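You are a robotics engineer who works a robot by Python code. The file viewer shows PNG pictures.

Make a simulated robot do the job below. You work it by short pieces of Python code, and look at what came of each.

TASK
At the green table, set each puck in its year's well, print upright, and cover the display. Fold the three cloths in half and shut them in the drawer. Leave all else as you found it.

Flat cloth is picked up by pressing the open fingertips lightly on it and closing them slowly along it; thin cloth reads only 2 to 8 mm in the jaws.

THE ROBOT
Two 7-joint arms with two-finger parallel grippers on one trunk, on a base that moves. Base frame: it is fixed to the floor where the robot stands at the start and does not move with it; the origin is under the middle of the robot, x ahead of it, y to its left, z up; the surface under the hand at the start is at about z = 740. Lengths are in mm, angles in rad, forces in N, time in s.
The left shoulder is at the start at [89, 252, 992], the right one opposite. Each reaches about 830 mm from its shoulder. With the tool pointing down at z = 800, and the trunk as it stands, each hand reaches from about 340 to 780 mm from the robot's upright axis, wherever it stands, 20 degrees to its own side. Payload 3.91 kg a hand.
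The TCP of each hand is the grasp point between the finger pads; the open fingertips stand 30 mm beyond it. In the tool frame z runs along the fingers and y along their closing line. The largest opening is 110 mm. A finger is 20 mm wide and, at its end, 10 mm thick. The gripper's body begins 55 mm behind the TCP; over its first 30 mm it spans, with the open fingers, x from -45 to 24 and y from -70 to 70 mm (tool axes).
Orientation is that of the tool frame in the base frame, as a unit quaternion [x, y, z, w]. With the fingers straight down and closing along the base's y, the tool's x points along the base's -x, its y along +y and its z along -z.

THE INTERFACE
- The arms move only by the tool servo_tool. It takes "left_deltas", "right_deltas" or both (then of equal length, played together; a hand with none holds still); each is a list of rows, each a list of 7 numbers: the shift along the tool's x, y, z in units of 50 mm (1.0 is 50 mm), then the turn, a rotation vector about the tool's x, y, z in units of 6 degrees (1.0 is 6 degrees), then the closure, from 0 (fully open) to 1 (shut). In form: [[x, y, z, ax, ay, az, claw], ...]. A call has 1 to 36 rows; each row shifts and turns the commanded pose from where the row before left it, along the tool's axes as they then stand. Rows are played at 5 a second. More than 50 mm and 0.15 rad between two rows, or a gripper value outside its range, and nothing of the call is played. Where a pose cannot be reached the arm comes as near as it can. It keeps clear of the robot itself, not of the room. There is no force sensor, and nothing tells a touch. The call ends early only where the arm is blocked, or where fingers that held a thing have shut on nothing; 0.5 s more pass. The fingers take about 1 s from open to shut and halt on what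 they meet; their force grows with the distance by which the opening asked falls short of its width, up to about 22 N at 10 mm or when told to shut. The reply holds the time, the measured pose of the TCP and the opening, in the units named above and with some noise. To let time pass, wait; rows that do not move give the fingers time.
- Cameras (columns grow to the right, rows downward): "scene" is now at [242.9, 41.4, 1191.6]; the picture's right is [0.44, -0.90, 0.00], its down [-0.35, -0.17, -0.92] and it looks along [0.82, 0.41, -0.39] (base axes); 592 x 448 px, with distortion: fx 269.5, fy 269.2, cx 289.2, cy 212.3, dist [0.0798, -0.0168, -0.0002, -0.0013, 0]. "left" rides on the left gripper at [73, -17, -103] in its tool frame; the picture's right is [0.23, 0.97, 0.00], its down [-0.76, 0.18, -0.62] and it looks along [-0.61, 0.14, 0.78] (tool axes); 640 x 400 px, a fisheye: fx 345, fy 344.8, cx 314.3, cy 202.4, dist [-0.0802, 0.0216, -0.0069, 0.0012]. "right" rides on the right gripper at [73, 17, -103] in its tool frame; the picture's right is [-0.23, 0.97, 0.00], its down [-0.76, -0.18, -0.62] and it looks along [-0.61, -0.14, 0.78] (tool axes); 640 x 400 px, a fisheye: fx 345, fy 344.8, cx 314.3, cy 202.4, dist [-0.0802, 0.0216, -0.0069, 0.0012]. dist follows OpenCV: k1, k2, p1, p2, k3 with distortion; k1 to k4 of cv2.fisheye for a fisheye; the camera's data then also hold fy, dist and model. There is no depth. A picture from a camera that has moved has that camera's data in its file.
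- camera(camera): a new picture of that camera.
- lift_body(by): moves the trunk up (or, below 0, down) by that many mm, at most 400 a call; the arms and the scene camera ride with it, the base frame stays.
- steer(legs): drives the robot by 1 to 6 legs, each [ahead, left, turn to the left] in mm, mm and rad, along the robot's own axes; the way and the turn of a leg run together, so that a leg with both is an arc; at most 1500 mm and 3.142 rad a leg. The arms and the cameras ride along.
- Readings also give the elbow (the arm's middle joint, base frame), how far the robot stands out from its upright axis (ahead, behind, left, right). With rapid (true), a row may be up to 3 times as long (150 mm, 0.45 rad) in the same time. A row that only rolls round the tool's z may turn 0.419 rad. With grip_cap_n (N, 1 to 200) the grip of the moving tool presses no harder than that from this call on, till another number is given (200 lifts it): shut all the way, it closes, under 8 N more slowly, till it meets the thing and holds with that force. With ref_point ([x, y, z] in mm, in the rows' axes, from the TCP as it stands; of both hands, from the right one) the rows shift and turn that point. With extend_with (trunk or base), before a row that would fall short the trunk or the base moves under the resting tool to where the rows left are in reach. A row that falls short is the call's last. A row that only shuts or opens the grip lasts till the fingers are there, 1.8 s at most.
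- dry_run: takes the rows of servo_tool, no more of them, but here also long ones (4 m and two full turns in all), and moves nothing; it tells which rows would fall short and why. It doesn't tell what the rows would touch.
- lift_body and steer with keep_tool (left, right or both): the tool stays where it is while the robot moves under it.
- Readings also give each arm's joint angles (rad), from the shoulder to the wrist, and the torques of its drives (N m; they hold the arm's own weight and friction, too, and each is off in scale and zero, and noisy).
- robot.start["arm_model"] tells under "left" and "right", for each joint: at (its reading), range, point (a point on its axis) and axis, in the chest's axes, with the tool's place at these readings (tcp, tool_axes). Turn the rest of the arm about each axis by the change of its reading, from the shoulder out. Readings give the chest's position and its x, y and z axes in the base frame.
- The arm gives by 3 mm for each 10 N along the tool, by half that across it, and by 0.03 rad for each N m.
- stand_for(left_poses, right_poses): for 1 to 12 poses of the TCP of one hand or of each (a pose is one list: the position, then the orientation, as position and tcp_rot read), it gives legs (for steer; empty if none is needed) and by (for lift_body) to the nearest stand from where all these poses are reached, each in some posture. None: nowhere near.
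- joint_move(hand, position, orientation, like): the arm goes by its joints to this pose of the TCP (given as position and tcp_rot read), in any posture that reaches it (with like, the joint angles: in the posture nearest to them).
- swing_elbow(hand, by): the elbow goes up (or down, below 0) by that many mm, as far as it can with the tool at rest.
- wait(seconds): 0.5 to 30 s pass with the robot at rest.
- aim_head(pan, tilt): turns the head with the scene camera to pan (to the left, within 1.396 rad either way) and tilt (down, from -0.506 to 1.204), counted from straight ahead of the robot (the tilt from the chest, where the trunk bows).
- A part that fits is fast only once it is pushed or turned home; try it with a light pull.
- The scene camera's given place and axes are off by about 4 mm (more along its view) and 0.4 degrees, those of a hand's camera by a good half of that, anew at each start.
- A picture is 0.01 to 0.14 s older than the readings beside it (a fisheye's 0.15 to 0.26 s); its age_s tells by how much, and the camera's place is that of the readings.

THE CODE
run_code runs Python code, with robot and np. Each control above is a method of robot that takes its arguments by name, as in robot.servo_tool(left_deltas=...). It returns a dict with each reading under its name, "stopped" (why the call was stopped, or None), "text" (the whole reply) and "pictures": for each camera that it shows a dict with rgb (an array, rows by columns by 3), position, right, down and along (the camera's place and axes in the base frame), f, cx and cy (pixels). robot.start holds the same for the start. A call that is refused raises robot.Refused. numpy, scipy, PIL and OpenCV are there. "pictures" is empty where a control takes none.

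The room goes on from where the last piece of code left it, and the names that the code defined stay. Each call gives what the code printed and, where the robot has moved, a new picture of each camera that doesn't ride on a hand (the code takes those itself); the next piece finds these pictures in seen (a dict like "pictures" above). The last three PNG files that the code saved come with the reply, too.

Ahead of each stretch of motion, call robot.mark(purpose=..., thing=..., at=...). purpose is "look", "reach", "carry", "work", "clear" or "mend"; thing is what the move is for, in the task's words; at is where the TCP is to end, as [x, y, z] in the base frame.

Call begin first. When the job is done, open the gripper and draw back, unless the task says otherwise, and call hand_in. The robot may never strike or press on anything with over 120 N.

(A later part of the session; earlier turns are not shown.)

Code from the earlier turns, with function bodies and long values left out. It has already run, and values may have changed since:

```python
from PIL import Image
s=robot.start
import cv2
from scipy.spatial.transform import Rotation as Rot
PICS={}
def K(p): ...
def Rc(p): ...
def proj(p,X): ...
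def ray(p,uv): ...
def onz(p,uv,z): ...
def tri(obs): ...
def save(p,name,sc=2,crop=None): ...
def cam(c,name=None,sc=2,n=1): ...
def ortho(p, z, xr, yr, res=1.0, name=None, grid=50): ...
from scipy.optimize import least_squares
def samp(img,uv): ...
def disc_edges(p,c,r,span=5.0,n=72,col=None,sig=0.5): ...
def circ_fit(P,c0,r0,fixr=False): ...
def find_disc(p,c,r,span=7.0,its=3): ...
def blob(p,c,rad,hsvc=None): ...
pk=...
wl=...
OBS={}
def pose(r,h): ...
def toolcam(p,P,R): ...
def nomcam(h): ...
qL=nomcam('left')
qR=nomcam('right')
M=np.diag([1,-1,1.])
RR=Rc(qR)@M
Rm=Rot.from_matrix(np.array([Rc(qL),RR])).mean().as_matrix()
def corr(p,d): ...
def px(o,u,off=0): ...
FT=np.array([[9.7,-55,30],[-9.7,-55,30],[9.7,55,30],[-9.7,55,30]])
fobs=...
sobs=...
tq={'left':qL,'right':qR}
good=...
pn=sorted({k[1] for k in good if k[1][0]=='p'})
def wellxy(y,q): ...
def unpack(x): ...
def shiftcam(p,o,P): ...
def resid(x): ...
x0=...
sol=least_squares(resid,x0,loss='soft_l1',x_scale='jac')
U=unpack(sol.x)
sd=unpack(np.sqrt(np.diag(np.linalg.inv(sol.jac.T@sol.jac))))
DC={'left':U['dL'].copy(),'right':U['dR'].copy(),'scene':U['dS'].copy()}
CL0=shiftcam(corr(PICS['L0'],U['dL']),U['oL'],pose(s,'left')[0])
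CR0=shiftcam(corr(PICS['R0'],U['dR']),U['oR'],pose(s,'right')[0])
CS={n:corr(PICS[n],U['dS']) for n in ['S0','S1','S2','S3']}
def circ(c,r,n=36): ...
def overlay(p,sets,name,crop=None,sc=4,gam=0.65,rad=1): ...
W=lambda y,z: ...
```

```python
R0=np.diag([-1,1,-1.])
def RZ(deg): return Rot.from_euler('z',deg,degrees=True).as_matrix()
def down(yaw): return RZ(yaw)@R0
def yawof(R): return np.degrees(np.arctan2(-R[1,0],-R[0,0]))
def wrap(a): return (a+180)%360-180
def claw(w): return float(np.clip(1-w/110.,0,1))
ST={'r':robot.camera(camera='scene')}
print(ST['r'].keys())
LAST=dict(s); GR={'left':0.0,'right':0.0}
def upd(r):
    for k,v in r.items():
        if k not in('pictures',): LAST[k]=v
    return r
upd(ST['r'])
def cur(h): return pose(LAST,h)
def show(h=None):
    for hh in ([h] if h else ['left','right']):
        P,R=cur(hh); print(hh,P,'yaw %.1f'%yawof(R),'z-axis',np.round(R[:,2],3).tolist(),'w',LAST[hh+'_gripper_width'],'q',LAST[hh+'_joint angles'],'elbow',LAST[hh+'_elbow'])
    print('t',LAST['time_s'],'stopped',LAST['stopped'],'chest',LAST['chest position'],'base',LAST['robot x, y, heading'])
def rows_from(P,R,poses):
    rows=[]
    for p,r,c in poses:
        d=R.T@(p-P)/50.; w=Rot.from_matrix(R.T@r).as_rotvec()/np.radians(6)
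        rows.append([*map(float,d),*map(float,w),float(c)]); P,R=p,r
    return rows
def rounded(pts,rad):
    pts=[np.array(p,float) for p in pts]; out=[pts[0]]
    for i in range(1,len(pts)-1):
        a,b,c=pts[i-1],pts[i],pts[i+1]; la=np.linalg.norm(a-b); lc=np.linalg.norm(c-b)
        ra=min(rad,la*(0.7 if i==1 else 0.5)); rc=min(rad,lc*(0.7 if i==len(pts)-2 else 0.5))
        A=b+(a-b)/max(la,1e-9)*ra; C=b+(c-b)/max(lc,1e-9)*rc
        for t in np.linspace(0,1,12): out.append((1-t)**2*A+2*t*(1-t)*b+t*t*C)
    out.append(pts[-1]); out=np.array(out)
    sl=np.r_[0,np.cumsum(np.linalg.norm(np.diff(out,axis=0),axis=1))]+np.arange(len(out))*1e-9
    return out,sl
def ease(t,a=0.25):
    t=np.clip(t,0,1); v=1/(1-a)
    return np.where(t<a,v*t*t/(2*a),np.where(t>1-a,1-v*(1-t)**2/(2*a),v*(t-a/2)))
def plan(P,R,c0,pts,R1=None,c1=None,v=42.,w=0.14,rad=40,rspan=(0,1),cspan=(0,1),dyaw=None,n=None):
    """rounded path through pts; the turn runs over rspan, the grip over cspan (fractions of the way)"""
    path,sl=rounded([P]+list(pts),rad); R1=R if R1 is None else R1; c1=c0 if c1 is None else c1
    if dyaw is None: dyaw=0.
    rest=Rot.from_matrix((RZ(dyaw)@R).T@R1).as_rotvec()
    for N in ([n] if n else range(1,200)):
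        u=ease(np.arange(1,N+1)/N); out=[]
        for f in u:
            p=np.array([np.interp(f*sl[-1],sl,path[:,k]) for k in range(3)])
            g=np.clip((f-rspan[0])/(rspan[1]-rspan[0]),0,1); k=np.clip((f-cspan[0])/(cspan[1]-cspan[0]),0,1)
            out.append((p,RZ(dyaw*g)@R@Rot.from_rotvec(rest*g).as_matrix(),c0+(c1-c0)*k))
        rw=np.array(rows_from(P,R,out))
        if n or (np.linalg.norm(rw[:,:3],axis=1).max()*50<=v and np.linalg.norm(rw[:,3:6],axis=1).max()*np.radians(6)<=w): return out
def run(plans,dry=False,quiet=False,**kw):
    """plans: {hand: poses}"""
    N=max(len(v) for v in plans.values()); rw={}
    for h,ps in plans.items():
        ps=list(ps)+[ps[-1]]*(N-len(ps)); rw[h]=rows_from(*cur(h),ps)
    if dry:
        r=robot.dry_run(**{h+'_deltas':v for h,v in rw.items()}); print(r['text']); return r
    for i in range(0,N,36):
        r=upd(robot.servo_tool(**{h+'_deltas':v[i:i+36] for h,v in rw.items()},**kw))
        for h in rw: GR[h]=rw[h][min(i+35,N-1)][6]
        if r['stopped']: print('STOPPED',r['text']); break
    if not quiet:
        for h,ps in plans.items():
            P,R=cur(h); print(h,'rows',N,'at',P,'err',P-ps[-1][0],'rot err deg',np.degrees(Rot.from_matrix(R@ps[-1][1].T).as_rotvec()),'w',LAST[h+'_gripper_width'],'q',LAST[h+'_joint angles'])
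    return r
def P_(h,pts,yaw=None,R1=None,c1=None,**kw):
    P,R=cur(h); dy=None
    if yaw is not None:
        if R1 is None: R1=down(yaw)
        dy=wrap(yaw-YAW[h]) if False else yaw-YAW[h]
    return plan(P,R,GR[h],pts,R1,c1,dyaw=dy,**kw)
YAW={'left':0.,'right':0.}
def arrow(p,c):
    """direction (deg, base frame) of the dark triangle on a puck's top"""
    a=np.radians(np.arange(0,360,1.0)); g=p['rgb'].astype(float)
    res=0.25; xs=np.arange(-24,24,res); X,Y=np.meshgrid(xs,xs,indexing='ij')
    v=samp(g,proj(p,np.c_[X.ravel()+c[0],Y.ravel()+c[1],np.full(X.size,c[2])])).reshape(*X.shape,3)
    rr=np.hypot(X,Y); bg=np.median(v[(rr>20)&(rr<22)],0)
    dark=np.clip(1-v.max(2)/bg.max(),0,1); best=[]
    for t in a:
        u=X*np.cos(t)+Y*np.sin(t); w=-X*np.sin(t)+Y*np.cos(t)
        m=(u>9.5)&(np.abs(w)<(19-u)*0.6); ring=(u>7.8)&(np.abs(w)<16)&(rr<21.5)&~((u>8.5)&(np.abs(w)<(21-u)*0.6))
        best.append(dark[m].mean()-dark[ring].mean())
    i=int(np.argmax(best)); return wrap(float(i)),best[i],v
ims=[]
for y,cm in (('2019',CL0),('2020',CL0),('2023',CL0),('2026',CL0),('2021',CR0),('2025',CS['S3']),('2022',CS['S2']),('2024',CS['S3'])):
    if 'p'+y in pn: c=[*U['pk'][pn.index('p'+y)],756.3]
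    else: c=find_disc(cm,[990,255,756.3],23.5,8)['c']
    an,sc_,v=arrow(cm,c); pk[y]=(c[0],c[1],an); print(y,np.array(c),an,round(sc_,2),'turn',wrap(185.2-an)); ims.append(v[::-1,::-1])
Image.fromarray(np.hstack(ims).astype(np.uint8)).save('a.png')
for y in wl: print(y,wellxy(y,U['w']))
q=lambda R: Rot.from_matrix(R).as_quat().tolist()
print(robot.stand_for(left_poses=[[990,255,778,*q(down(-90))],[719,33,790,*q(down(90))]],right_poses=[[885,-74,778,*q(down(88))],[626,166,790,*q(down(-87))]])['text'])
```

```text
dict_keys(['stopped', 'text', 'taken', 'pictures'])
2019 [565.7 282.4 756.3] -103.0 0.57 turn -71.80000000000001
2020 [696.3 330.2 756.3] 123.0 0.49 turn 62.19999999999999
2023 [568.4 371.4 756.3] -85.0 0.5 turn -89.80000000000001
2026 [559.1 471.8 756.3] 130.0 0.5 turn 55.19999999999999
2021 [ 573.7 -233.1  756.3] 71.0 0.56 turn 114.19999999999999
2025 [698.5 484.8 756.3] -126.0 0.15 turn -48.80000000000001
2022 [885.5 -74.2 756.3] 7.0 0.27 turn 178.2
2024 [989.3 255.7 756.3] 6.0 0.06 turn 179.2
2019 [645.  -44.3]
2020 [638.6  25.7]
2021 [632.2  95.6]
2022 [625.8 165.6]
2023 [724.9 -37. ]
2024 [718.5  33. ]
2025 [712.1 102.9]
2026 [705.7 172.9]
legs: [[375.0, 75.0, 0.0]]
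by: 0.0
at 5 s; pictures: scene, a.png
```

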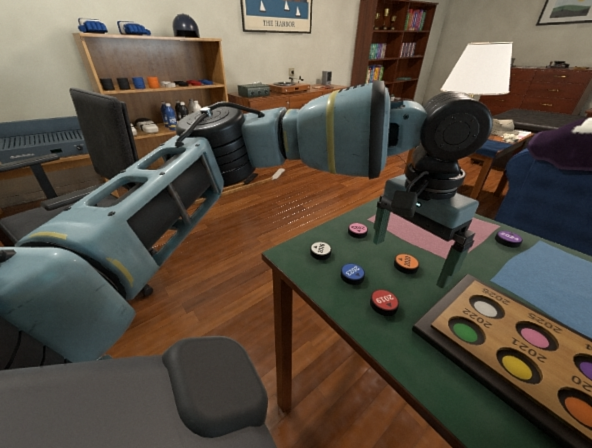

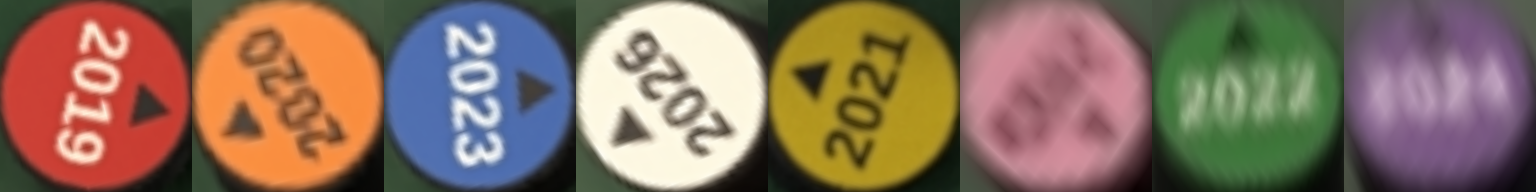

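```python
AM=s['arm_model']
def fk(h,qq,full=False):
    m=AM[h]; R=np.eye(3); t=np.zeros(3); pts=[]; axs=[]
    for i in range(7):
        a=np.array(m['axis'][i]); a=a/np.linalg.norm(a); p=np.array(m['point'][i]); pts.append(R@p+t); axs.append(R@a)
        Ri=Rot.from_rotvec(a*(qq[i]-m['at'][i])).as_matrix(); t=t+R@(p-Ri@p); R=R@Ri
    T=R@np.array(m['tcp'])+t; Ro=R@np.array(m['tool_axes']).T
    return (T,Ro,np.array(pts),np.array(axs)) if full else (T,Ro)
def chest(d=(0,0,0)): return np.array(LAST['chest position'])+d,np.array(LAST['chest axes']).T
def ik(h,P,R,q0,ch=None,its=60):
    C,CR=ch or chest(); Pt=CR.T@(np.array(P)-C); Rt=CR.T@R; qq=np.array(q0,float); rg=np.array(AM[h]['range'])
    for i in range(its):
        T,Ro,pts,axs=fk(h,qq,True); e=np.r_[(Pt-T)/300,Rot.from_matrix(Rt@Ro.T).as_rotvec()]
        if np.linalg.norm(e)<1e-4: break
        J=np.vstack([np.cross(axs,T-pts).T/300,axs.T]); dq=J.T@np.linalg.solve(J@J.T+1e-3*np.eye(6),e)
        qq=np.clip(qq+dq*min(1,0.3/np.abs(dq).max()),rg[:,0],rg[:,1])
    return qq,np.linalg.norm(e[:3])*300,np.degrees(np.linalg.norm(e[3:])),CR@pts[3]+C
C,CR=chest(); T,Ro=fk('left',LAST['left_joint angles']); print(CR@T+C,np.round(CR@Ro,3).tolist())
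jobs=[('right','2021',-57),('left','2026',-28),('left','2019',36),('left','2020',-35),('left','2023',45),('left','2025',25),('right','2022',-89),('right','2022',91),('left','2024',-90),('left','2024',90)]
for d in (200,300):
    print('d',d)
    for h,y,y0 in jobs:
        dy=wrap(185.2-pk[y][2]); 
        if abs(dy)>170: dy=-np.sign(y0)*abs(dy) if np.sign(dy)!=np.sign(y0) else dy-360*np.sign(dy)
        o=[]
        for P,yy in (([*pk[y][:2],775],y0),([*wellxy(y,U['w']),790],y0+dy)):
            q0=np.array(s[h+'_joint angles'])
            for f in (0.33,0.66,1): q0,ep,er,el=ik(h,P,down(yy*f),q0,chest((d,0,0)))
            o.append('%5.0f %s e%.0f'%(yy,np.round(q0,2).tolist(),ep))
        print(h,y,*o)
```

```text
[562.3 261.1 896.9] [[-1.0, 0.002, -0.007], [0.002, 1.0, 0.007], [0.007, 0.007, -1.0]]
d 200
right 2021   -57 [2.15, 1.05, -1.62, 2.41, 1.48, -1.53, 2.35] e0    57 [2.21, -0.03, -1.61, 1.6, 1.57, -1.53, 0.63] e0
left 2026   -28 [2.26, 1.71, -1.72, 2.18, 1.51, -1.5, -0.01] e0    27 [2.27, 0.7, -1.69, 1.89, 1.59, -1.48, 1.66] e0
left 2019    36 [2.24, 1.24, -1.72, 2.43, 1.49, -1.49, 1.83] e0   -36 [2.26, 0.12, -1.66, 1.72, 1.61, -1.48, 0.97] e0
left 2020   -35 [2.23, 1.1, -1.69, 1.93, 1.55, -1.48, 0.22] e0    27 [2.28, 0.33, -1.69, 1.92, 1.61, -1.46, 2.06] e0
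left 2023    45 [2.25, 1.5, -1.73, 2.34, 1.5, -1.49, 1.64] e0   -45 [2.24, 0.09, -1.66, 1.43, 1.62, -1.49, 0.55] e0
left 2025    25 [2.24, 1.32, -1.7, 1.68, 1.57, -1.48, 0.8] e0   -24 [2.25, 0.51, -1.67, 1.79, 1.6, -1.49, 0.86] e0
right 2022   -89 [2.17, 0.04, -1.6, 0.69, 1.57, -1.52, 2.2] e0    89 [2.2, -0.24, -1.61, 1.36, 1.58, -1.53, 0.04] e0
right 2022    91 [2.16, 0.04, -1.59, 0.69, 1.56, -1.53, -0.94] e0   -91 [2.56, -0.33, -1.99, 1.36, 2.06, -1.16, 3.0] e0
left 2024   -90 [2.19, 0.22, -1.74, 0.46, 1.74, -1.44, -1.34] e52    89 [2.28, 0.3, -1.71, 1.63, 1.64, -1.45, 2.88] e0
left 2024    90 [2.19, 0.21, -1.73, 0.43, 1.73, -1.46, 1.78] e54   -91 [2.24, 0.3, -1.65, 1.63, 1.6, -1.5, -0.26] e0
d 300
right 2021   -57 [2.13, 1.18, -1.65, 2.51, 1.43, -1.54, 2.57] e77    57 [2.22, -0.07, -1.62, 1.89, 1.57, -1.52, 0.96] e0
left 2026   -28 [2.27, 2.05, -1.72, 2.43, 1.48, -1.53, -0.1] e0    27 [2.28, 0.81, -1.7, 2.27, 1.56, -1.48, 1.93] e0
left 2019    36 [2.23, 1.47, -1.75, 2.51, 1.42, -1.51, 1.94] e86   -36 [2.28, 0.09, -1.67, 2.02, 1.6, -1.46, 1.3] e0
left 2020   -35 [2.24, 1.32, -1.71, 2.3, 1.51, -1.49, 0.37] e0    27 [2.29, 0.3, -1.69, 2.23, 1.58, -1.45, 2.4] e0
left 2023    45 [2.26, 1.81, -1.76, 2.51, 1.45, -1.52, 1.63] e43   -45 [2.26, 0.14, -1.66, 1.81, 1.61, -1.47, 0.88] e0
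left 2025    25 [2.27, 1.61, -1.72, 2.04, 1.53, -1.5, 0.87] e0   -24 [2.27, 0.58, -1.68, 2.16, 1.58, -1.48, 1.16] e0
right 2022   -89 [2.18, 0.33, -1.62, 1.4, 1.56, -1.51, 2.63] e0    89 [2.21, -0.27, -1.61, 1.64, 1.58, -1.52, 0.36] e0
right 2022    91 [2.17, 0.33, -1.61, 1.4, 1.55, -1.52, -0.51] e0   -91 [2.97, -0.4, -2.14, 1.65, 2.54, -0.77, 3.0] e33
left 2024   -90 [2.18, 0.44, -1.64, 0.92, 1.6, -1.5, -1.1] e0    89 [2.66, 0.24, -2.08, 2.01, 1.85, -1.05, 3.0] e0
left 2024    90 [2.2, 0.44, -1.68, 0.92, 1.64, -1.48, 2.04] e0   -91 [2.26, 0.36, -1.66, 2.01, 1.59, -1.48, 0.06] e0
at 5 s; pictures: none, as the robot has not moved
```

```python
robot.mark(purpose='reach',thing='pucks',at=[577,-174,889])
upd(robot.aim_head(pan=0.1,tilt=1.15))
cam('scene','S4',n=2)
r=upd(robot.steer(legs=[[180,0,0]],keep_tool='both')); print(r['text'])
cam('scene','S5',n=4); print({a:b for a,b in PICS['S5'].items() if a!='rgb'})
```

```text
time_s: 11.2
left_position: [561.1, 261.3, 897.6]
left_tcp_rot: [0.002, 1.0, 0.002, -0.002]
left_gripper_width: 110.0
left_joint angles: [2.466, 1.115, -1.517, 2.328, 1.859, -1.705, 1.232]
left_joint torques: [10.93, -2.64, 7.13, -2.26, 0.09, -0.14, -0.06]
left_elbow: [435.2, 538.2, 1040.1]
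right_position: [575.7, -174.2, 888.8]
right_tcp_rot: [0.0, 1.0, 0.0, 0.004]
right_gripper_width: 110.0
right_joint angles: [2.375, 0.815, -1.459, 2.262, 1.806, -1.676, 1.464]
right_joint torques: [14.9, -1.07, 7.24, -1.71, -0.07, -0.25, -0.01]
right_elbow: [512.8, -474.0, 1038.9]
trunk travel left (down, up): [-252.0, 263.0]
robot x, y, heading: [179.2, 1.4, -0.001]
stands out: [440.0, 320.0, 600.0, 540.0]
chest position: [251.8, -0.2, 1004.6]
chest axes: [[0.8077, -0.0004, -0.5896], [0.0005, 1.0, 0.0], [0.5896, -0.0003, 0.8077]]
head pan, tilt: [0.099, 1.15]
{'position': array([ 397. ,    5.9, 1132. ]), 'right': array([ 0.1, -1. ,  0. ]), 'down': array([-0.9, -0.1, -0.4]), 'along': array([ 0.4,  0. , -0.9]), 'f': 269.5, 'cx': 289.2, 'cy': 212.3, 'fy': 269.2, 'dist': array([ 0.1, -0. , -0. , -0. ,  0. ]), 'model': 'radial', 'age_s': 0.045}
at 11 s; pictures: scene, S4.png, S5.png
```

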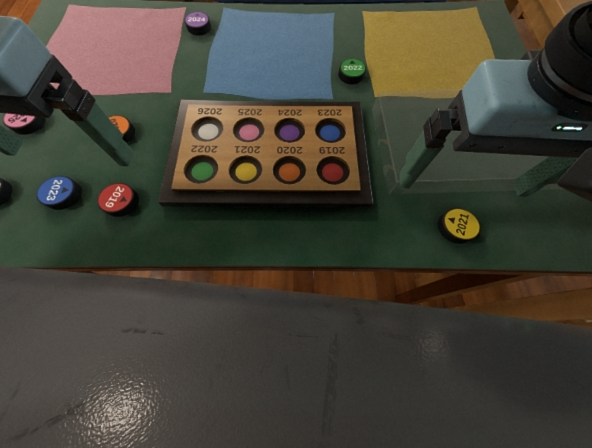

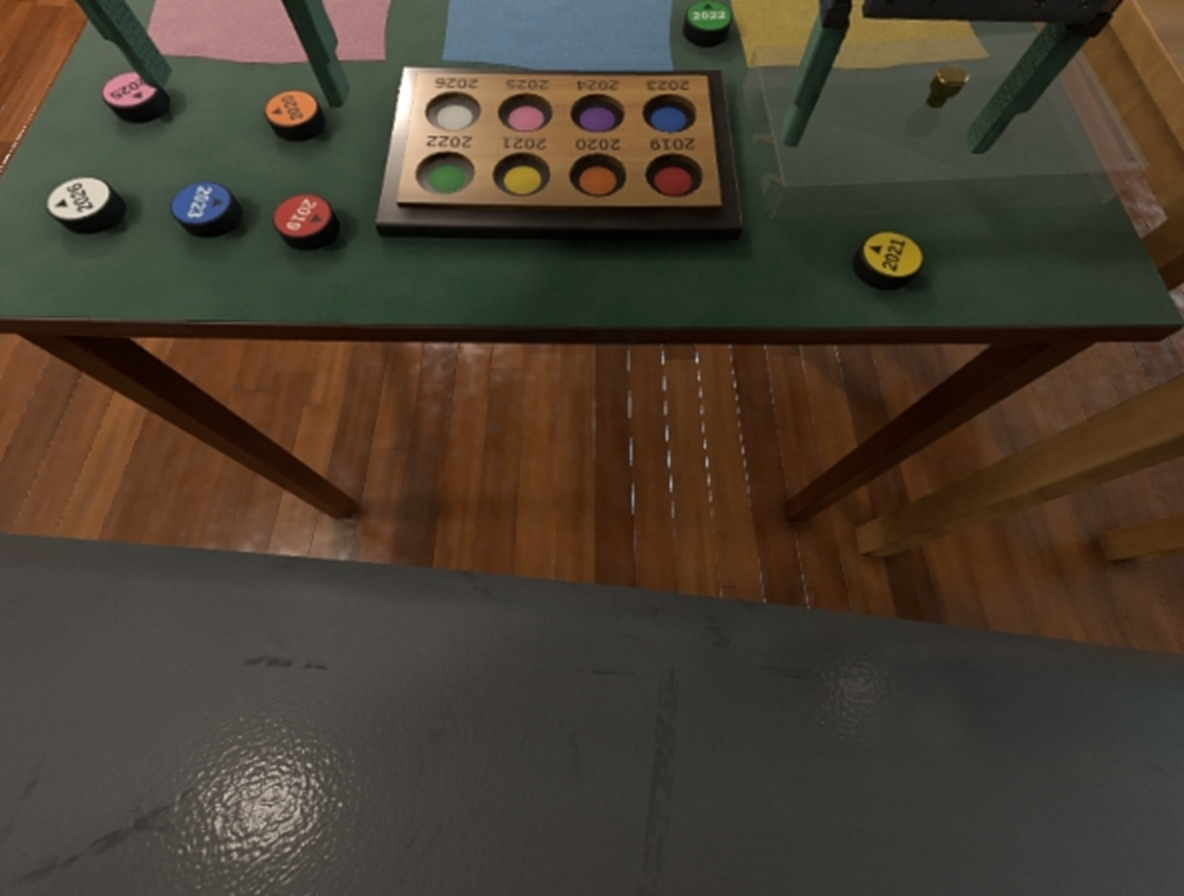

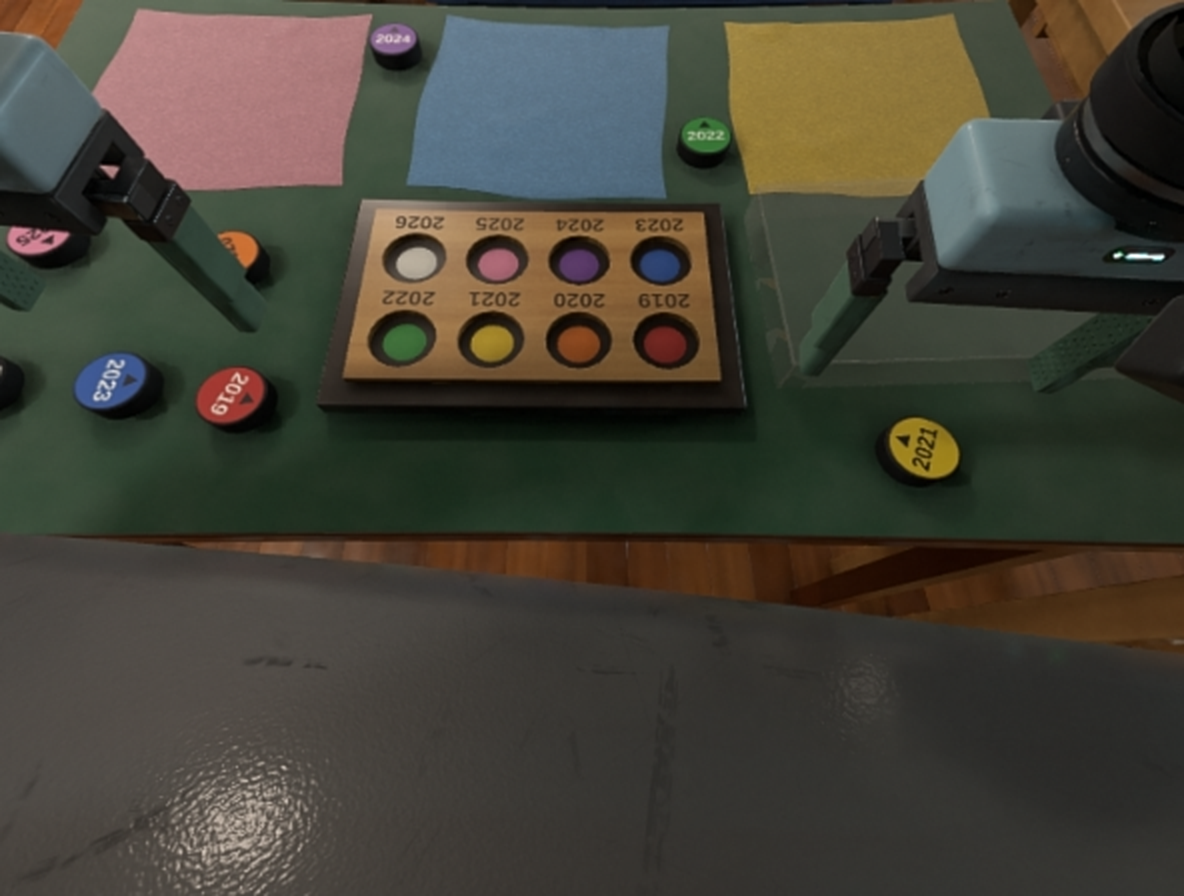

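```python
for n in ('S4','S5'): CS[n]=corr(PICS[n],DC['scene'])
h2=lambda u:(np.array(u)+.5)/2-.5
print('handle end',tri([(CS['S1'],h2((1156,585))),(CS['S2'],h2((611,572)))]))
print('hockey leg foot',onz(CS['S2'],h2((612,790)),0),onz(CS['S4'],h2((872,550)),0))
for z in (800,850,900,950): print(z,'hockey top corner',onz(CS['S2'],h2((588,392)),z))
print('wood table corner',tri([(CS['S1'],h2((1118,390))),(CS['S2'],h2((540,452)))]))
print('knob top',tri([(CS['S1'],h2((832,294))),(CS['S2'],h2((321,489))),(CS['S4'],h2((951,76)))]))
print('table legs',onz(CS['S4'],h2([(345,515),(795,520)]),0))
ortho(CS['S5'],740,(450,1150),(-500,600),0.8,'a')
save(PICS['S4'],'b',6,(360,0,592,130)); 
YAW={'left':yawof(cur('left')[1]),'right':yawof(cur('right')[1])}
pr=P_('right',[[574,-232,815]],yaw=-57,c1=claw(72))
pl=P_('left',[[559,471,890],[559,471,812]],yaw=-28,c1=claw(72),rad=90)
run({'left':pl,'right':pr},dry=True)
```

```text
handle end (array([ 393.7, -347.9,  832.5]), array([0.5, 0.4]))
hockey leg foot [[ 505.3 -550.4    0. ]] [[ 503.5 -571.9    0. ]]
800 hockey top corner [[ 644.  -641.8  800. ]]
850 hockey top corner [[ 587.1 -567.   850. ]]
900 hockey top corner [[ 530.1 -492.1  900. ]]
950 hockey top corner [[ 473.2 -417.3  950. ]]
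wood table corner (array([ 602.5, -489.5,  788.9]), array([2., 2.]))
knob top (array([ 731.3, -274.5,  802.7]), array([0.5, 0.3, 0.7]))
table legs [[ 467.3  519.2    0. ]
 [ 549.3 -423.5    0. ]]
every row is in reach
at 11 s; pictures: scene, a.png, b.png
```

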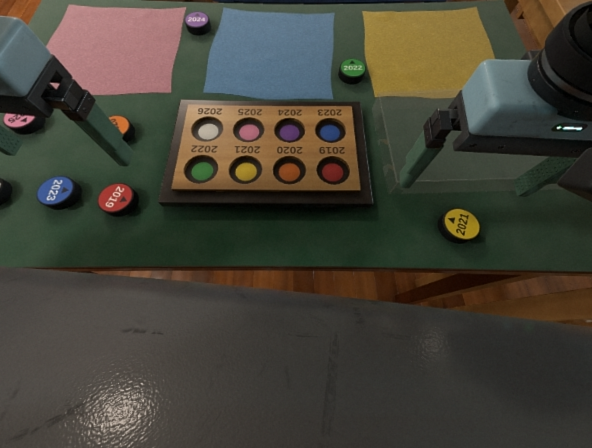

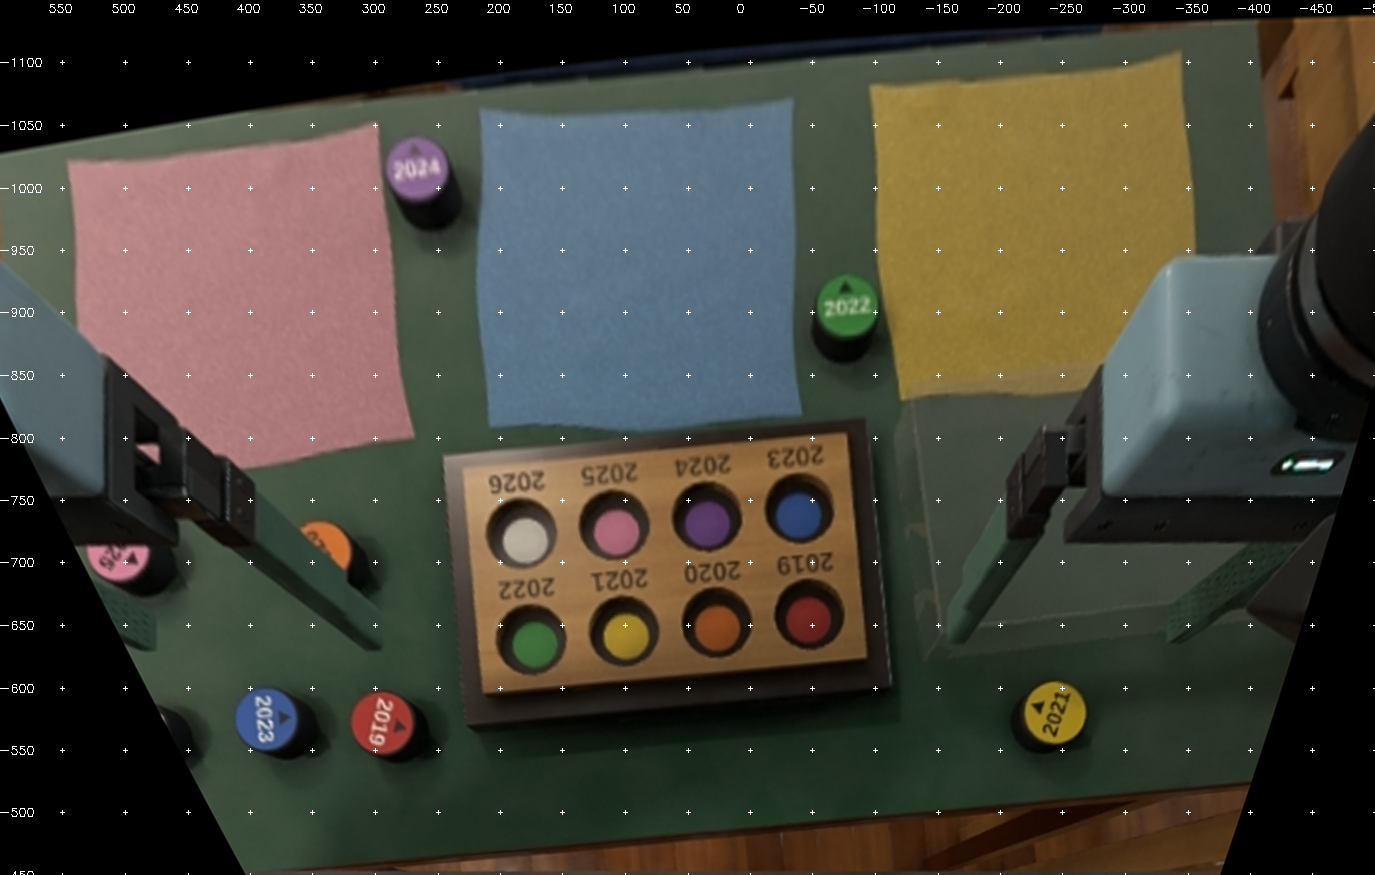

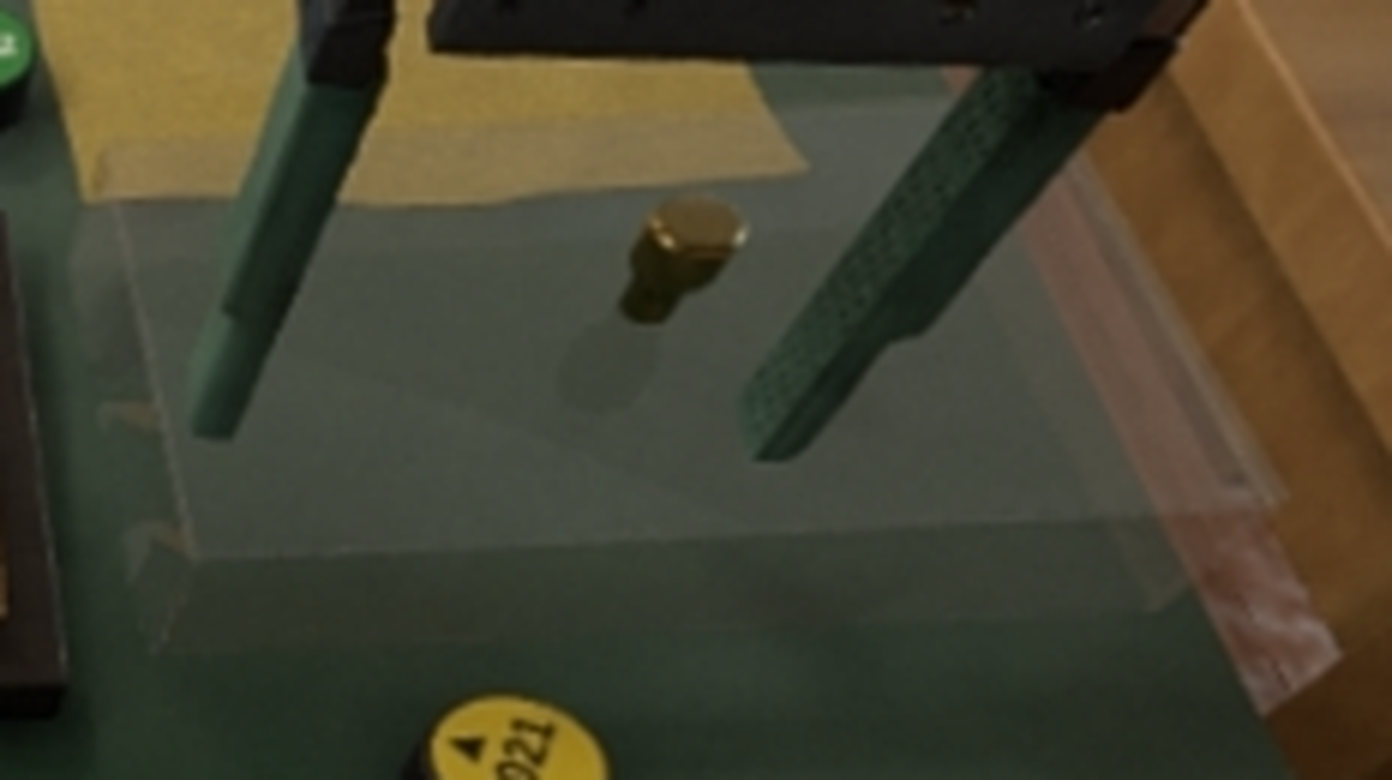

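```python
def hcam(h,name=None,n=3,sc=2):
    p=cam(h,None,n=n); p=corr(p,DC[h]); p['tool']=cur(h); p['hand']=h
    if name: PICS[name]=p; save(p,name,sc)
    return p
def scam(name=None,n=3,sc=2):
    p=corr(cam('scene',None,n=n),DC['scene'])
    if name: PICS[name]=p; save(p,name,sc)
    return p
RP=23.45; RW=16.95
def puck3d(p,c,span=7):
    """centre of a puck's top from its known size"""
    c=np.array(c,float)
    for k in range(3):
        f=find_disc(p,c,RP,span if k==0 else 4)
        c=p['position']+(f['c']-p['position'])*RP/f['r']
    return c,f
def go(plans,yaws=None,**kw):
    r=run(plans,**kw)
    for h in plans:
        y=yawof(cur(h)[1]); ref=(yaws or {}).get(h,YAW[h]); YAW[h]=ref+wrap(y-ref)
    return r
pr=P_('right',[[574,-232,815]],yaw=-45,c1=claw(68))
pl=P_('left',[[559,471,885],[559,471,812]],yaw=-28,c1=claw(70),rad=90)
robot.mark(purpose='reach',thing='2021 puck (right hand) and 2026 puck (left hand)',at=[574,-232,815])
go({'left':pl,'right':pr},{'left':-28,'right':-45}); show()
for h,y in(('right','2021'),('left','2026')):
    p=hcam(h,h); c,f=puck3d(p,[*pk[y][:2],753],9); print(h,c,f['r'],f['n'],f['rms'],arrow(p,c)[:2])
```

```text
left rows 9 at [558.6 471.4 812. ] err [-0.4  0.4  0. ] rot err deg [-0.1  0.   0.1] w 71.8 q [2.215, 1.649, -1.55, 2.124, 1.59, -1.6, -0.01]
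right rows 9 at [ 574.3 -232.   815.1] err [0.3 0.  0.1] rot err deg [ 0.  -0.3  0.1] w 69.4 q [2.262, 1.026, -1.59, 2.337, 1.611, -1.573, 2.094]
left [558.6 471.4 812. ] yaw -27.9 z-axis [-0.0, -0.002, -1.0] w 71.8 q [2.215, 1.649, -1.55, 2.124, 1.59, -1.6, -0.01] elbow [271.8, 586.1, 993.0]
right [ 574.3 -232.   815.1] yaw -44.9 z-axis [0.004, 0.0, -1.0] w 69.4 q [2.262, 1.026, -1.59, 2.337, 1.611, -1.573, 2.094] elbow [466.0, -521.1, 1003.0]
t 13.4 stopped None chest [251.7, 0.0, 1003.8] base [179.2, 1.4, -0.001]
right [ 575.8 -234.3  753.6] 23.45000017526337 72 0.059250821540911915 (71.0, np.float64(0.6535737585829808))
left [557.1 469.3 749.6] 23.44999995572795 72 0.06600049978747474 (130.0, np.float64(0.6680935415074839))
at 13 s; pictures: scene, right.png, left.png
```

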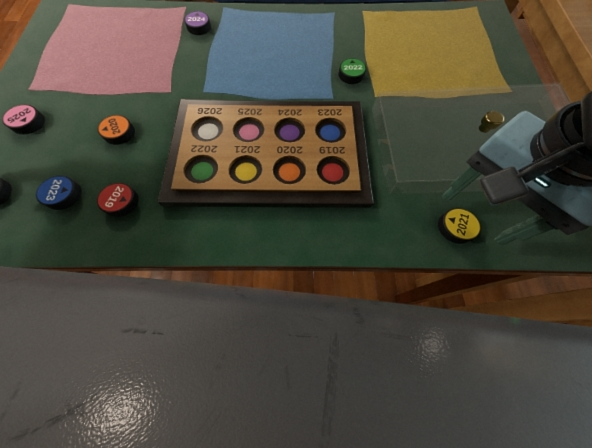

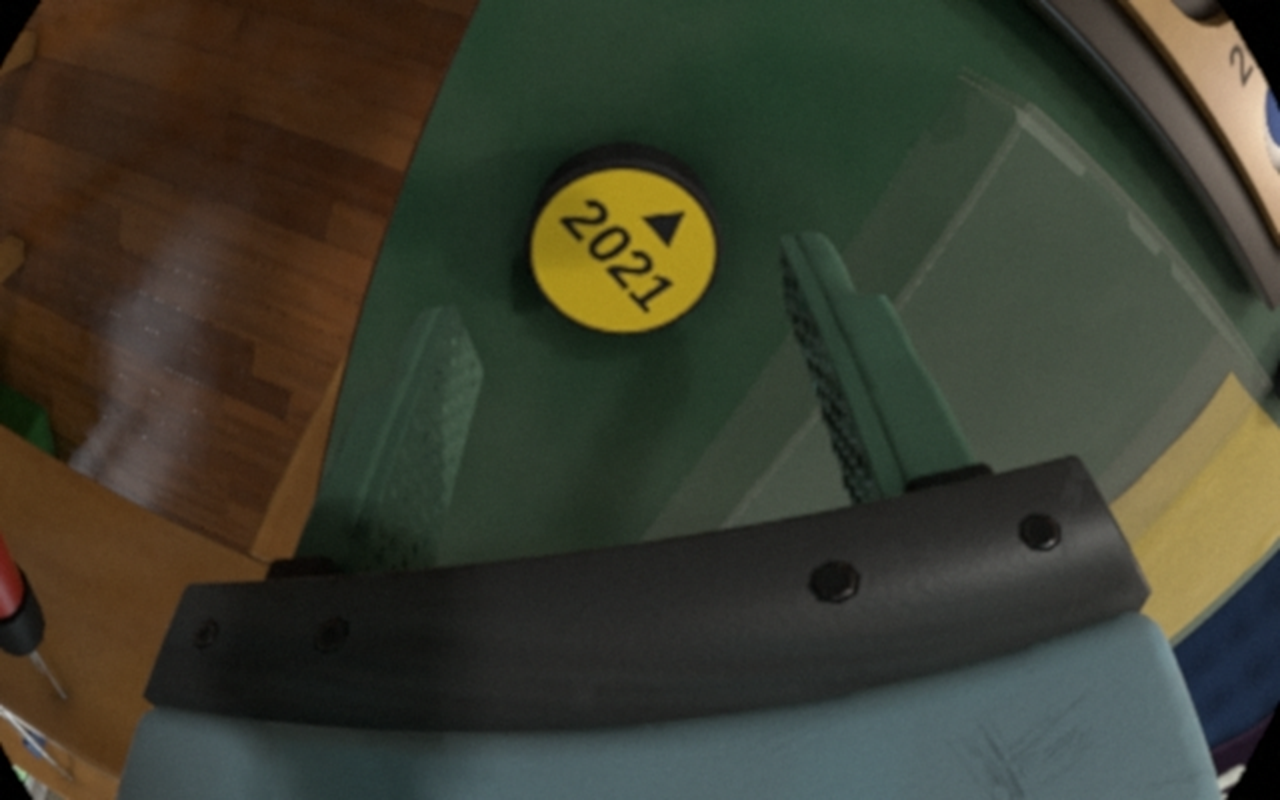

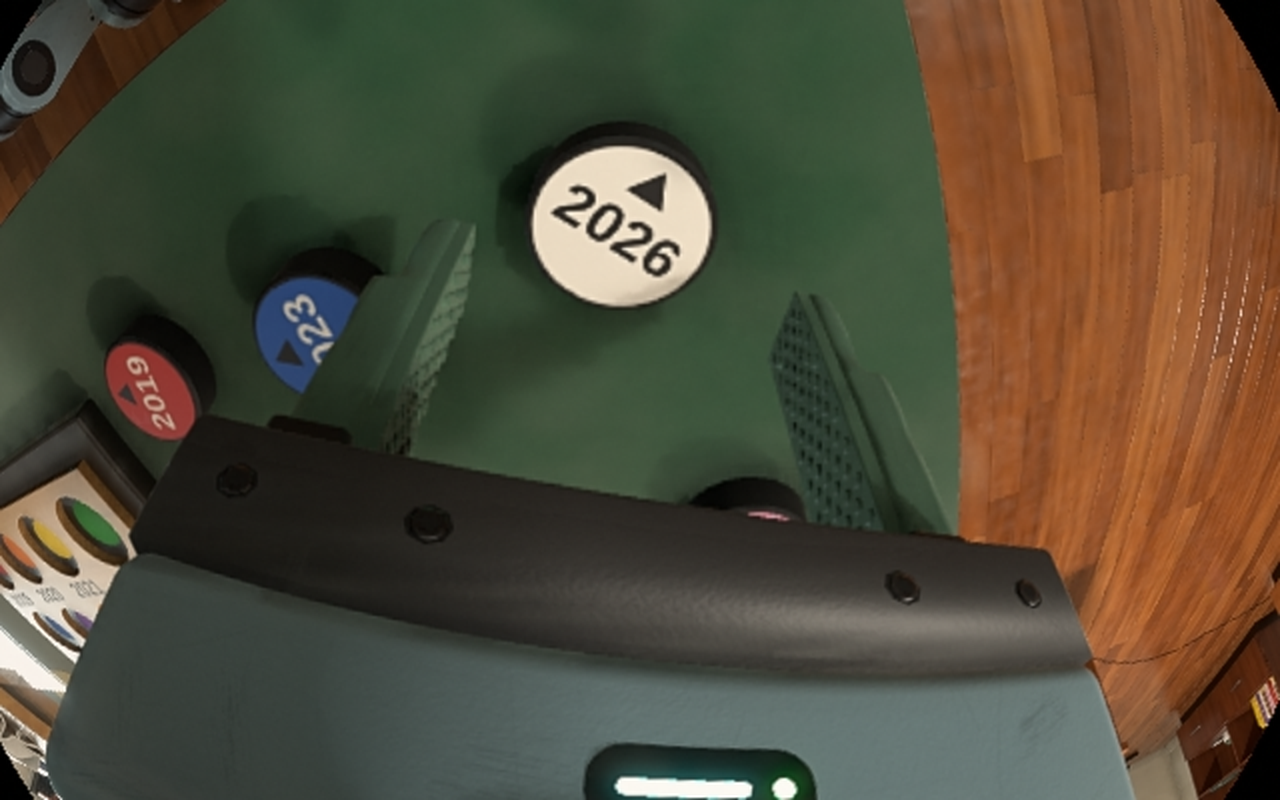

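```python
MEAS={}
for h,y in(('right','2021'),('left','2026')):
    c,f=puck3d(PICS[h],[*pk[y][:2],753],9); MEAS[y]=(c,arrow(PICS[h],c)[0])
HELD={}
def inhand(h,name=None):
    p=hcam(h,name); P,R=cur(h); q=toolcam(p,P,R)
    # a frame with z up, fixed to the tool
    q2=dict(q); F=R0
    q2['position']=F@q['position']
    for k in('right','down','along'): q2[k]=F@q[k]
    c,f=puck3d(q2,[0,0,-22],5); a,sc_,_=arrow(q2,c)
    HELD[h]=(F@c,a); print('in hand: top at (tool)',F@c,'arrow rel',a,'n',f['n'],'rms %.2f'%f['rms'],'w',LAST[h+'_gripper_width']); return p
def grip_puck(h,y,name=None):
    c,a=MEAS[y]; P,R=cur(h); T=c+[0,0,22.0]
    ps=P_(h,[[T[0],T[1],P[2]-12],T],yaw=YAW[h],v=16,rad=12)
    ps+=[(ps[-1][0],ps[-1][1],ps[-1][2]),(ps[-1][0],ps[-1][1],claw(36))]
    robot.mark(purpose='reach',thing=y+' puck',at=[round(float(v)) for v in T])
    go({h:ps}); inhand(h,name)
grip_puck('right','2021','a'); show('right')
```

```text
right rows 6 at [ 575.4 -234.2  775.7] err [-0.4  0.1  0.1] rot err deg [-0.1  0.1  0.1] w 45.6 q [2.173, 1.026, -1.634, 2.325, 1.503, -1.52, 2.082]
in hand: top at (tool) [-3.3 -1.4 26.3] arrow rel 118.0 n 60 rms 0.49 w 45.6
right [ 575.4 -234.2  775.7] yaw -44.8 z-axis [-0.003, -0.001, -1.0] w 45.6 q [2.173, 1.026, -1.634, 2.325, 1.503, -1.52, 2.082] elbow [465.0, -520.9, 984.1]
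t 15.2 stopped None chest [251.7, -0.1, 1003.8] base [179.2, 1.4, -0.001]
at 15 s; pictures: scene, a.png
```

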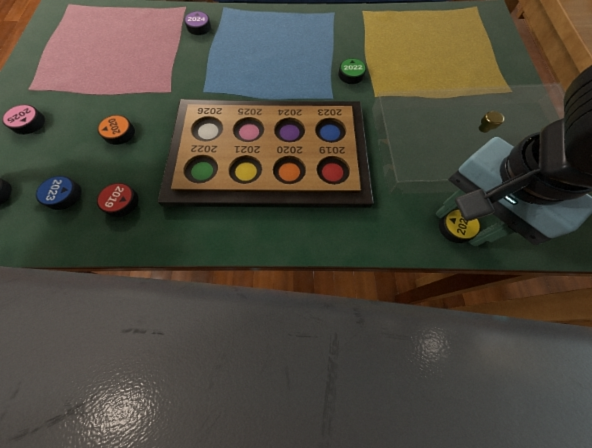

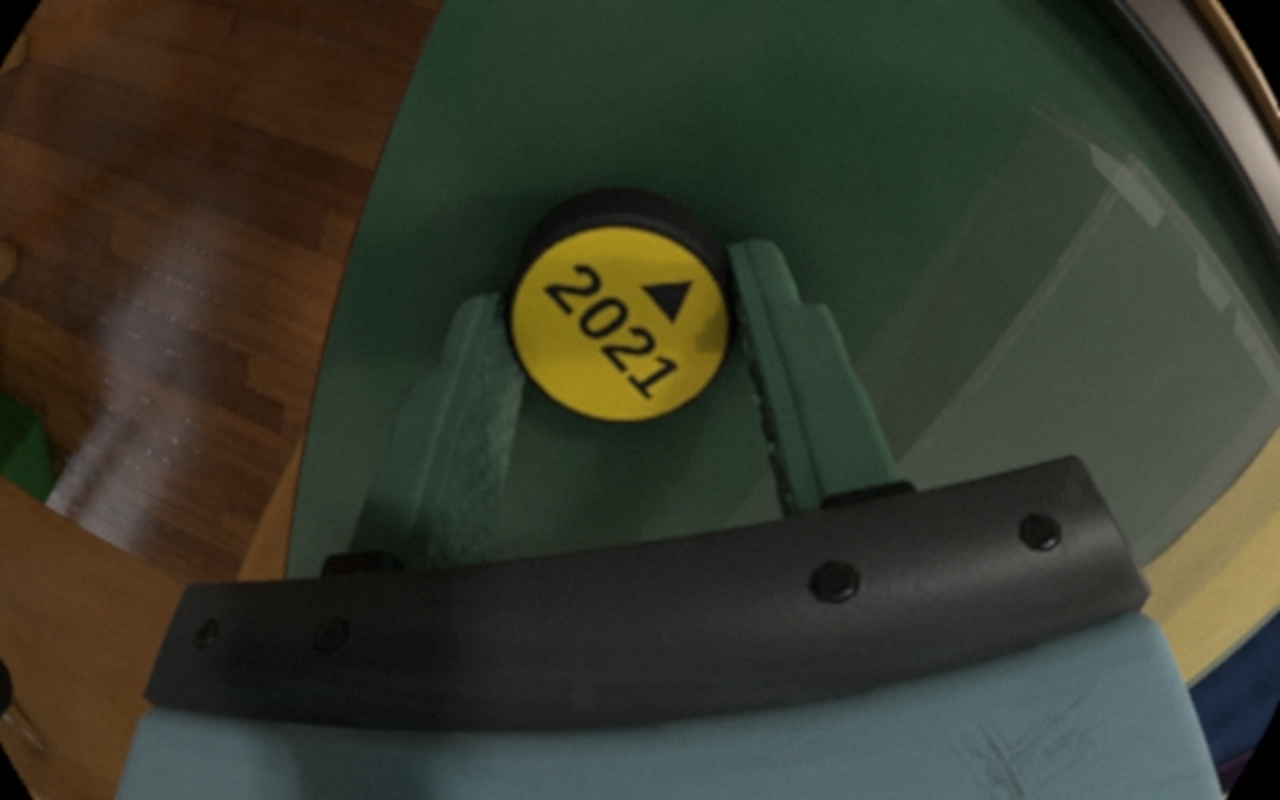

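```python
def upcam(p):
    P,R=p['tool']; q=toolcam(p,P,R); q['position']=R0@q['position']
    for k in('right','down','along'): q[k]=R0@q[k]
    return q
def circle5(q,e,c0,r=RP):
    d=ray(q,e)
    def f(x):
        n=np.array([x[3],x[4],1.]); n/=np.linalg.norm(n); t=((x[:3]-q['position'])@n)/(d@n)
        return np.linalg.norm(q['position']+d*t[:,None]-x[:3],axis=1)-r
    so=least_squares(f,[*c0,0,0],loss='cauchy',f_scale=0.2); return so.x,np.sqrt(np.mean(so.fun**2))
for nm in ('right','left','a'):
    q=upcam(PICS[nm]); c0=[0,0,-22] if nm=='a' else [0,0,-61]
    c,f=puck3d(q,c0,7); e=disc_edges(q,c,RP,4); x,rms=circle5(q,e,c); print(nm,x[:3],np.degrees(x[3:]),rms,len(e))
q=upcam(PICS['a'])
overlay(q,[circ([0,0,-22],RP,60),circ([0,0,-38],25,60),np.array([[x,y,-30] for x in(-10,10) for y in(-22.8,22.8)])],'b',(210,70,420,250),6)
```

```text
right [  2.5  -0.8 -61.5] [-0.  -0.4] 0.03996746025210906 72
left [ -0.5  -2.5 -62. ] [0.6 0. ] 0.059316385471801895 72
a [  4.8  -2.  -29.6] [-6.5 -2.2] 0.05377643306178917 72
at 15 s; pictures: b.png
```

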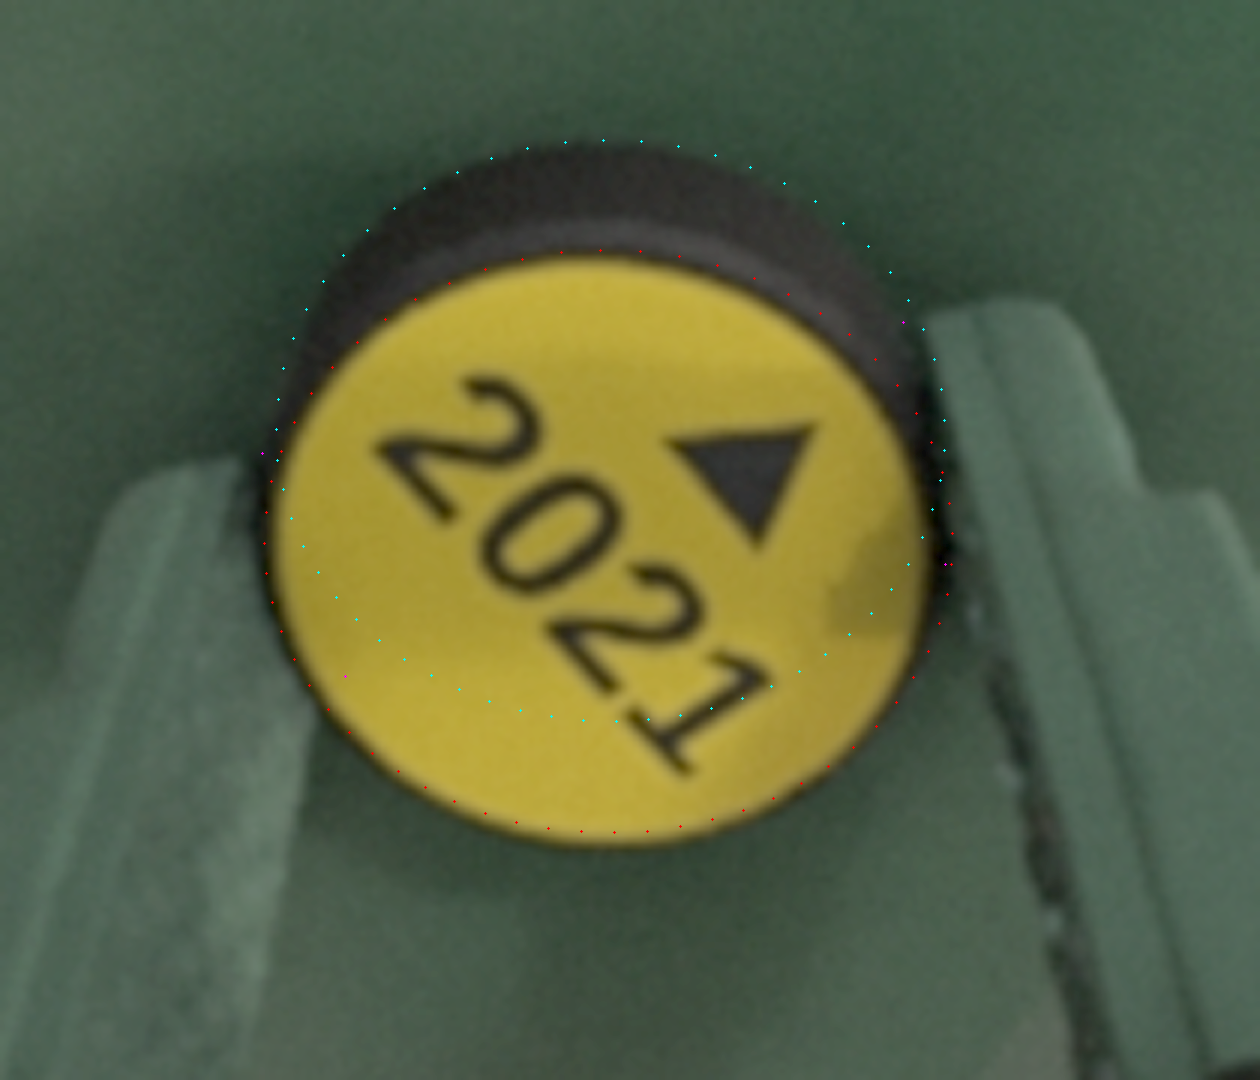

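```python
A,B=PICS['right'],PICS['a']
print(A['position'],B['position'],A['age_s'],B['age_s'])
for z in (737.6,):
    print(onz(A,h2([(962,72),(478,5),(330,450)]),z)); print(onz(B,h2([(1034,107),(443,3),(301,450)]),z))
print(tri([(A,h2((1020,108))),(B,h2((1128,155)))]))
p=hcam('right','b',n=1); q=upcam(p); c,f=puck3d(q,[0,0,-22],7); e=disc_edges(q,c,RP,4); x,rms=circle5(q,e,c); print(x[:3],np.degrees(x[3:]),rms,p['age_s'])
ia=ortho(A,737.6,(490,690),(-340,-90),0.4); ib=ortho(B,737.6,(490,690),(-340,-90),0.4)
Image.fromarray(np.clip((np.hstack([ia,ib])/255.)**0.6*255,0,255).astype(np.uint8)).save('c.png')
print(LAST['right_joint torques'])
```

```text
[ 535.  -167.8  911.5] [ 536.7 -170.1  872.2] 0.179 0.185
[[ 625.  -138.6  737.6]
 [ 510.4 -197.9  737.6]
 [ 527.5 -363.2  737.6]]
[[ 624.7 -140.3  737.6]
 [ 510.1 -196.2  737.6]
 [ 521.7 -327.5  737.6]]
(array([ 622.6, -139.9,  775.5]), array([0.8, 0.8]))
[  4.8  -2.  -29.6] [-6.5 -2.3] 0.05091190660562839 0.185
[12.96, -0.14, 6.87, 0.55, -0.16, -0.15, -0.04]
at 15 s; pictures: b.png, c.png
```

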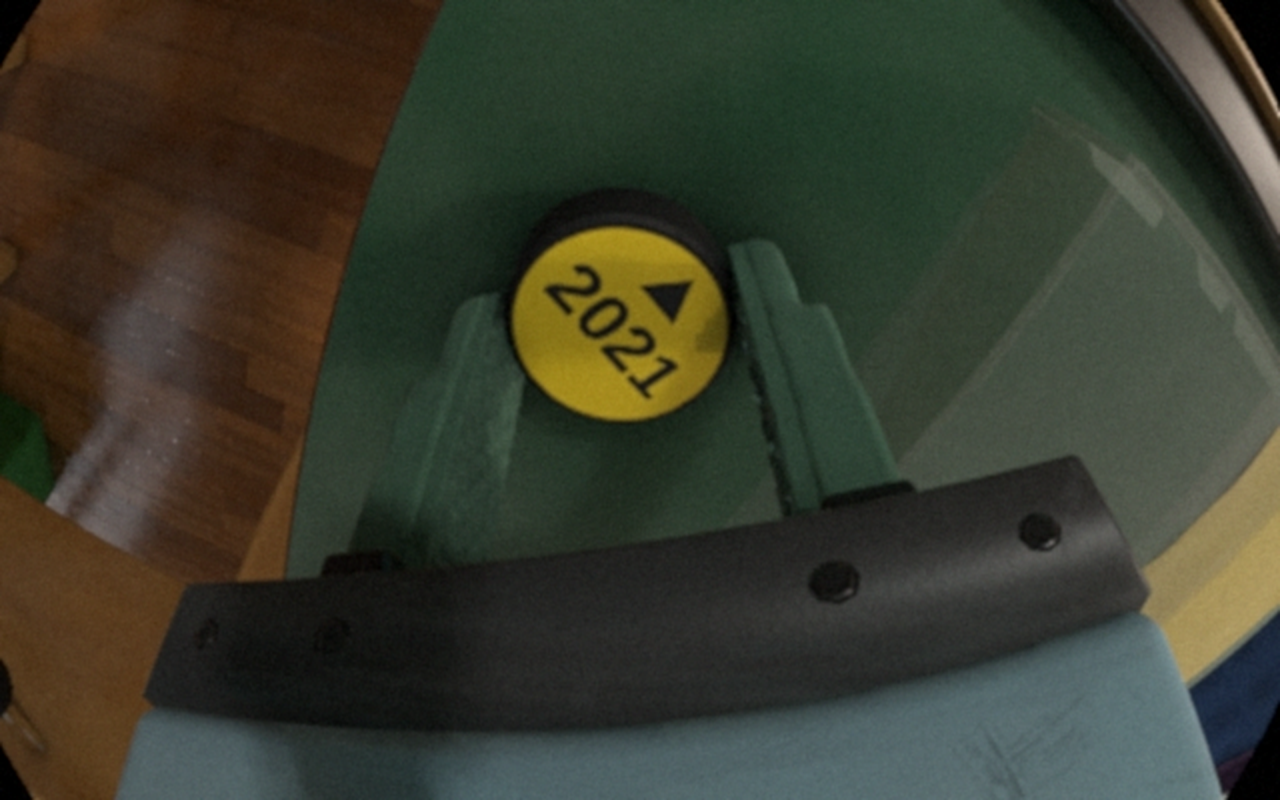

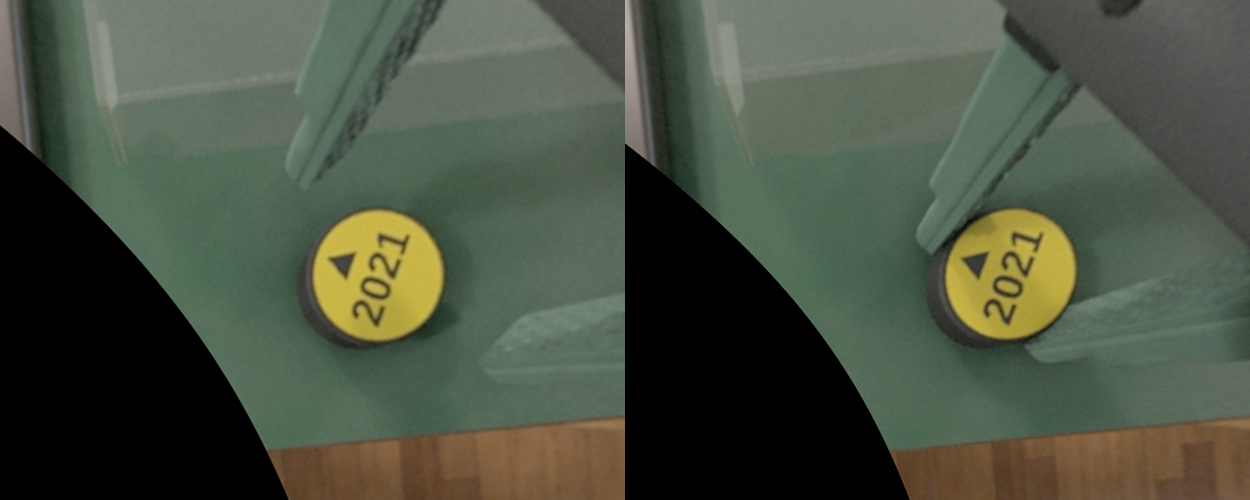

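```python
def ell_fit(q,e,z):
    P=onz(q,e,z)
    f=lambda x:(np.hypot((P[:,0]-x[0])/x[2],(P[:,1]-x[1])/x[3])-1)*23
    so=least_squares(f,[P[:,0].mean(),P[:,1].mean(),23,23],loss='cauchy',f_scale=0.2); return so.x,np.sqrt(np.mean(so.fun**2))
for z in (-22.1,):
    x,rms=ell_fit(q,e,z); print(np.round(x,2).tolist(),rms)
```

```text
[0.7, -0.7, 23.47, 21.91] 0.050070504699485166
at 15 s; pictures: none, as the robot has not moved
```

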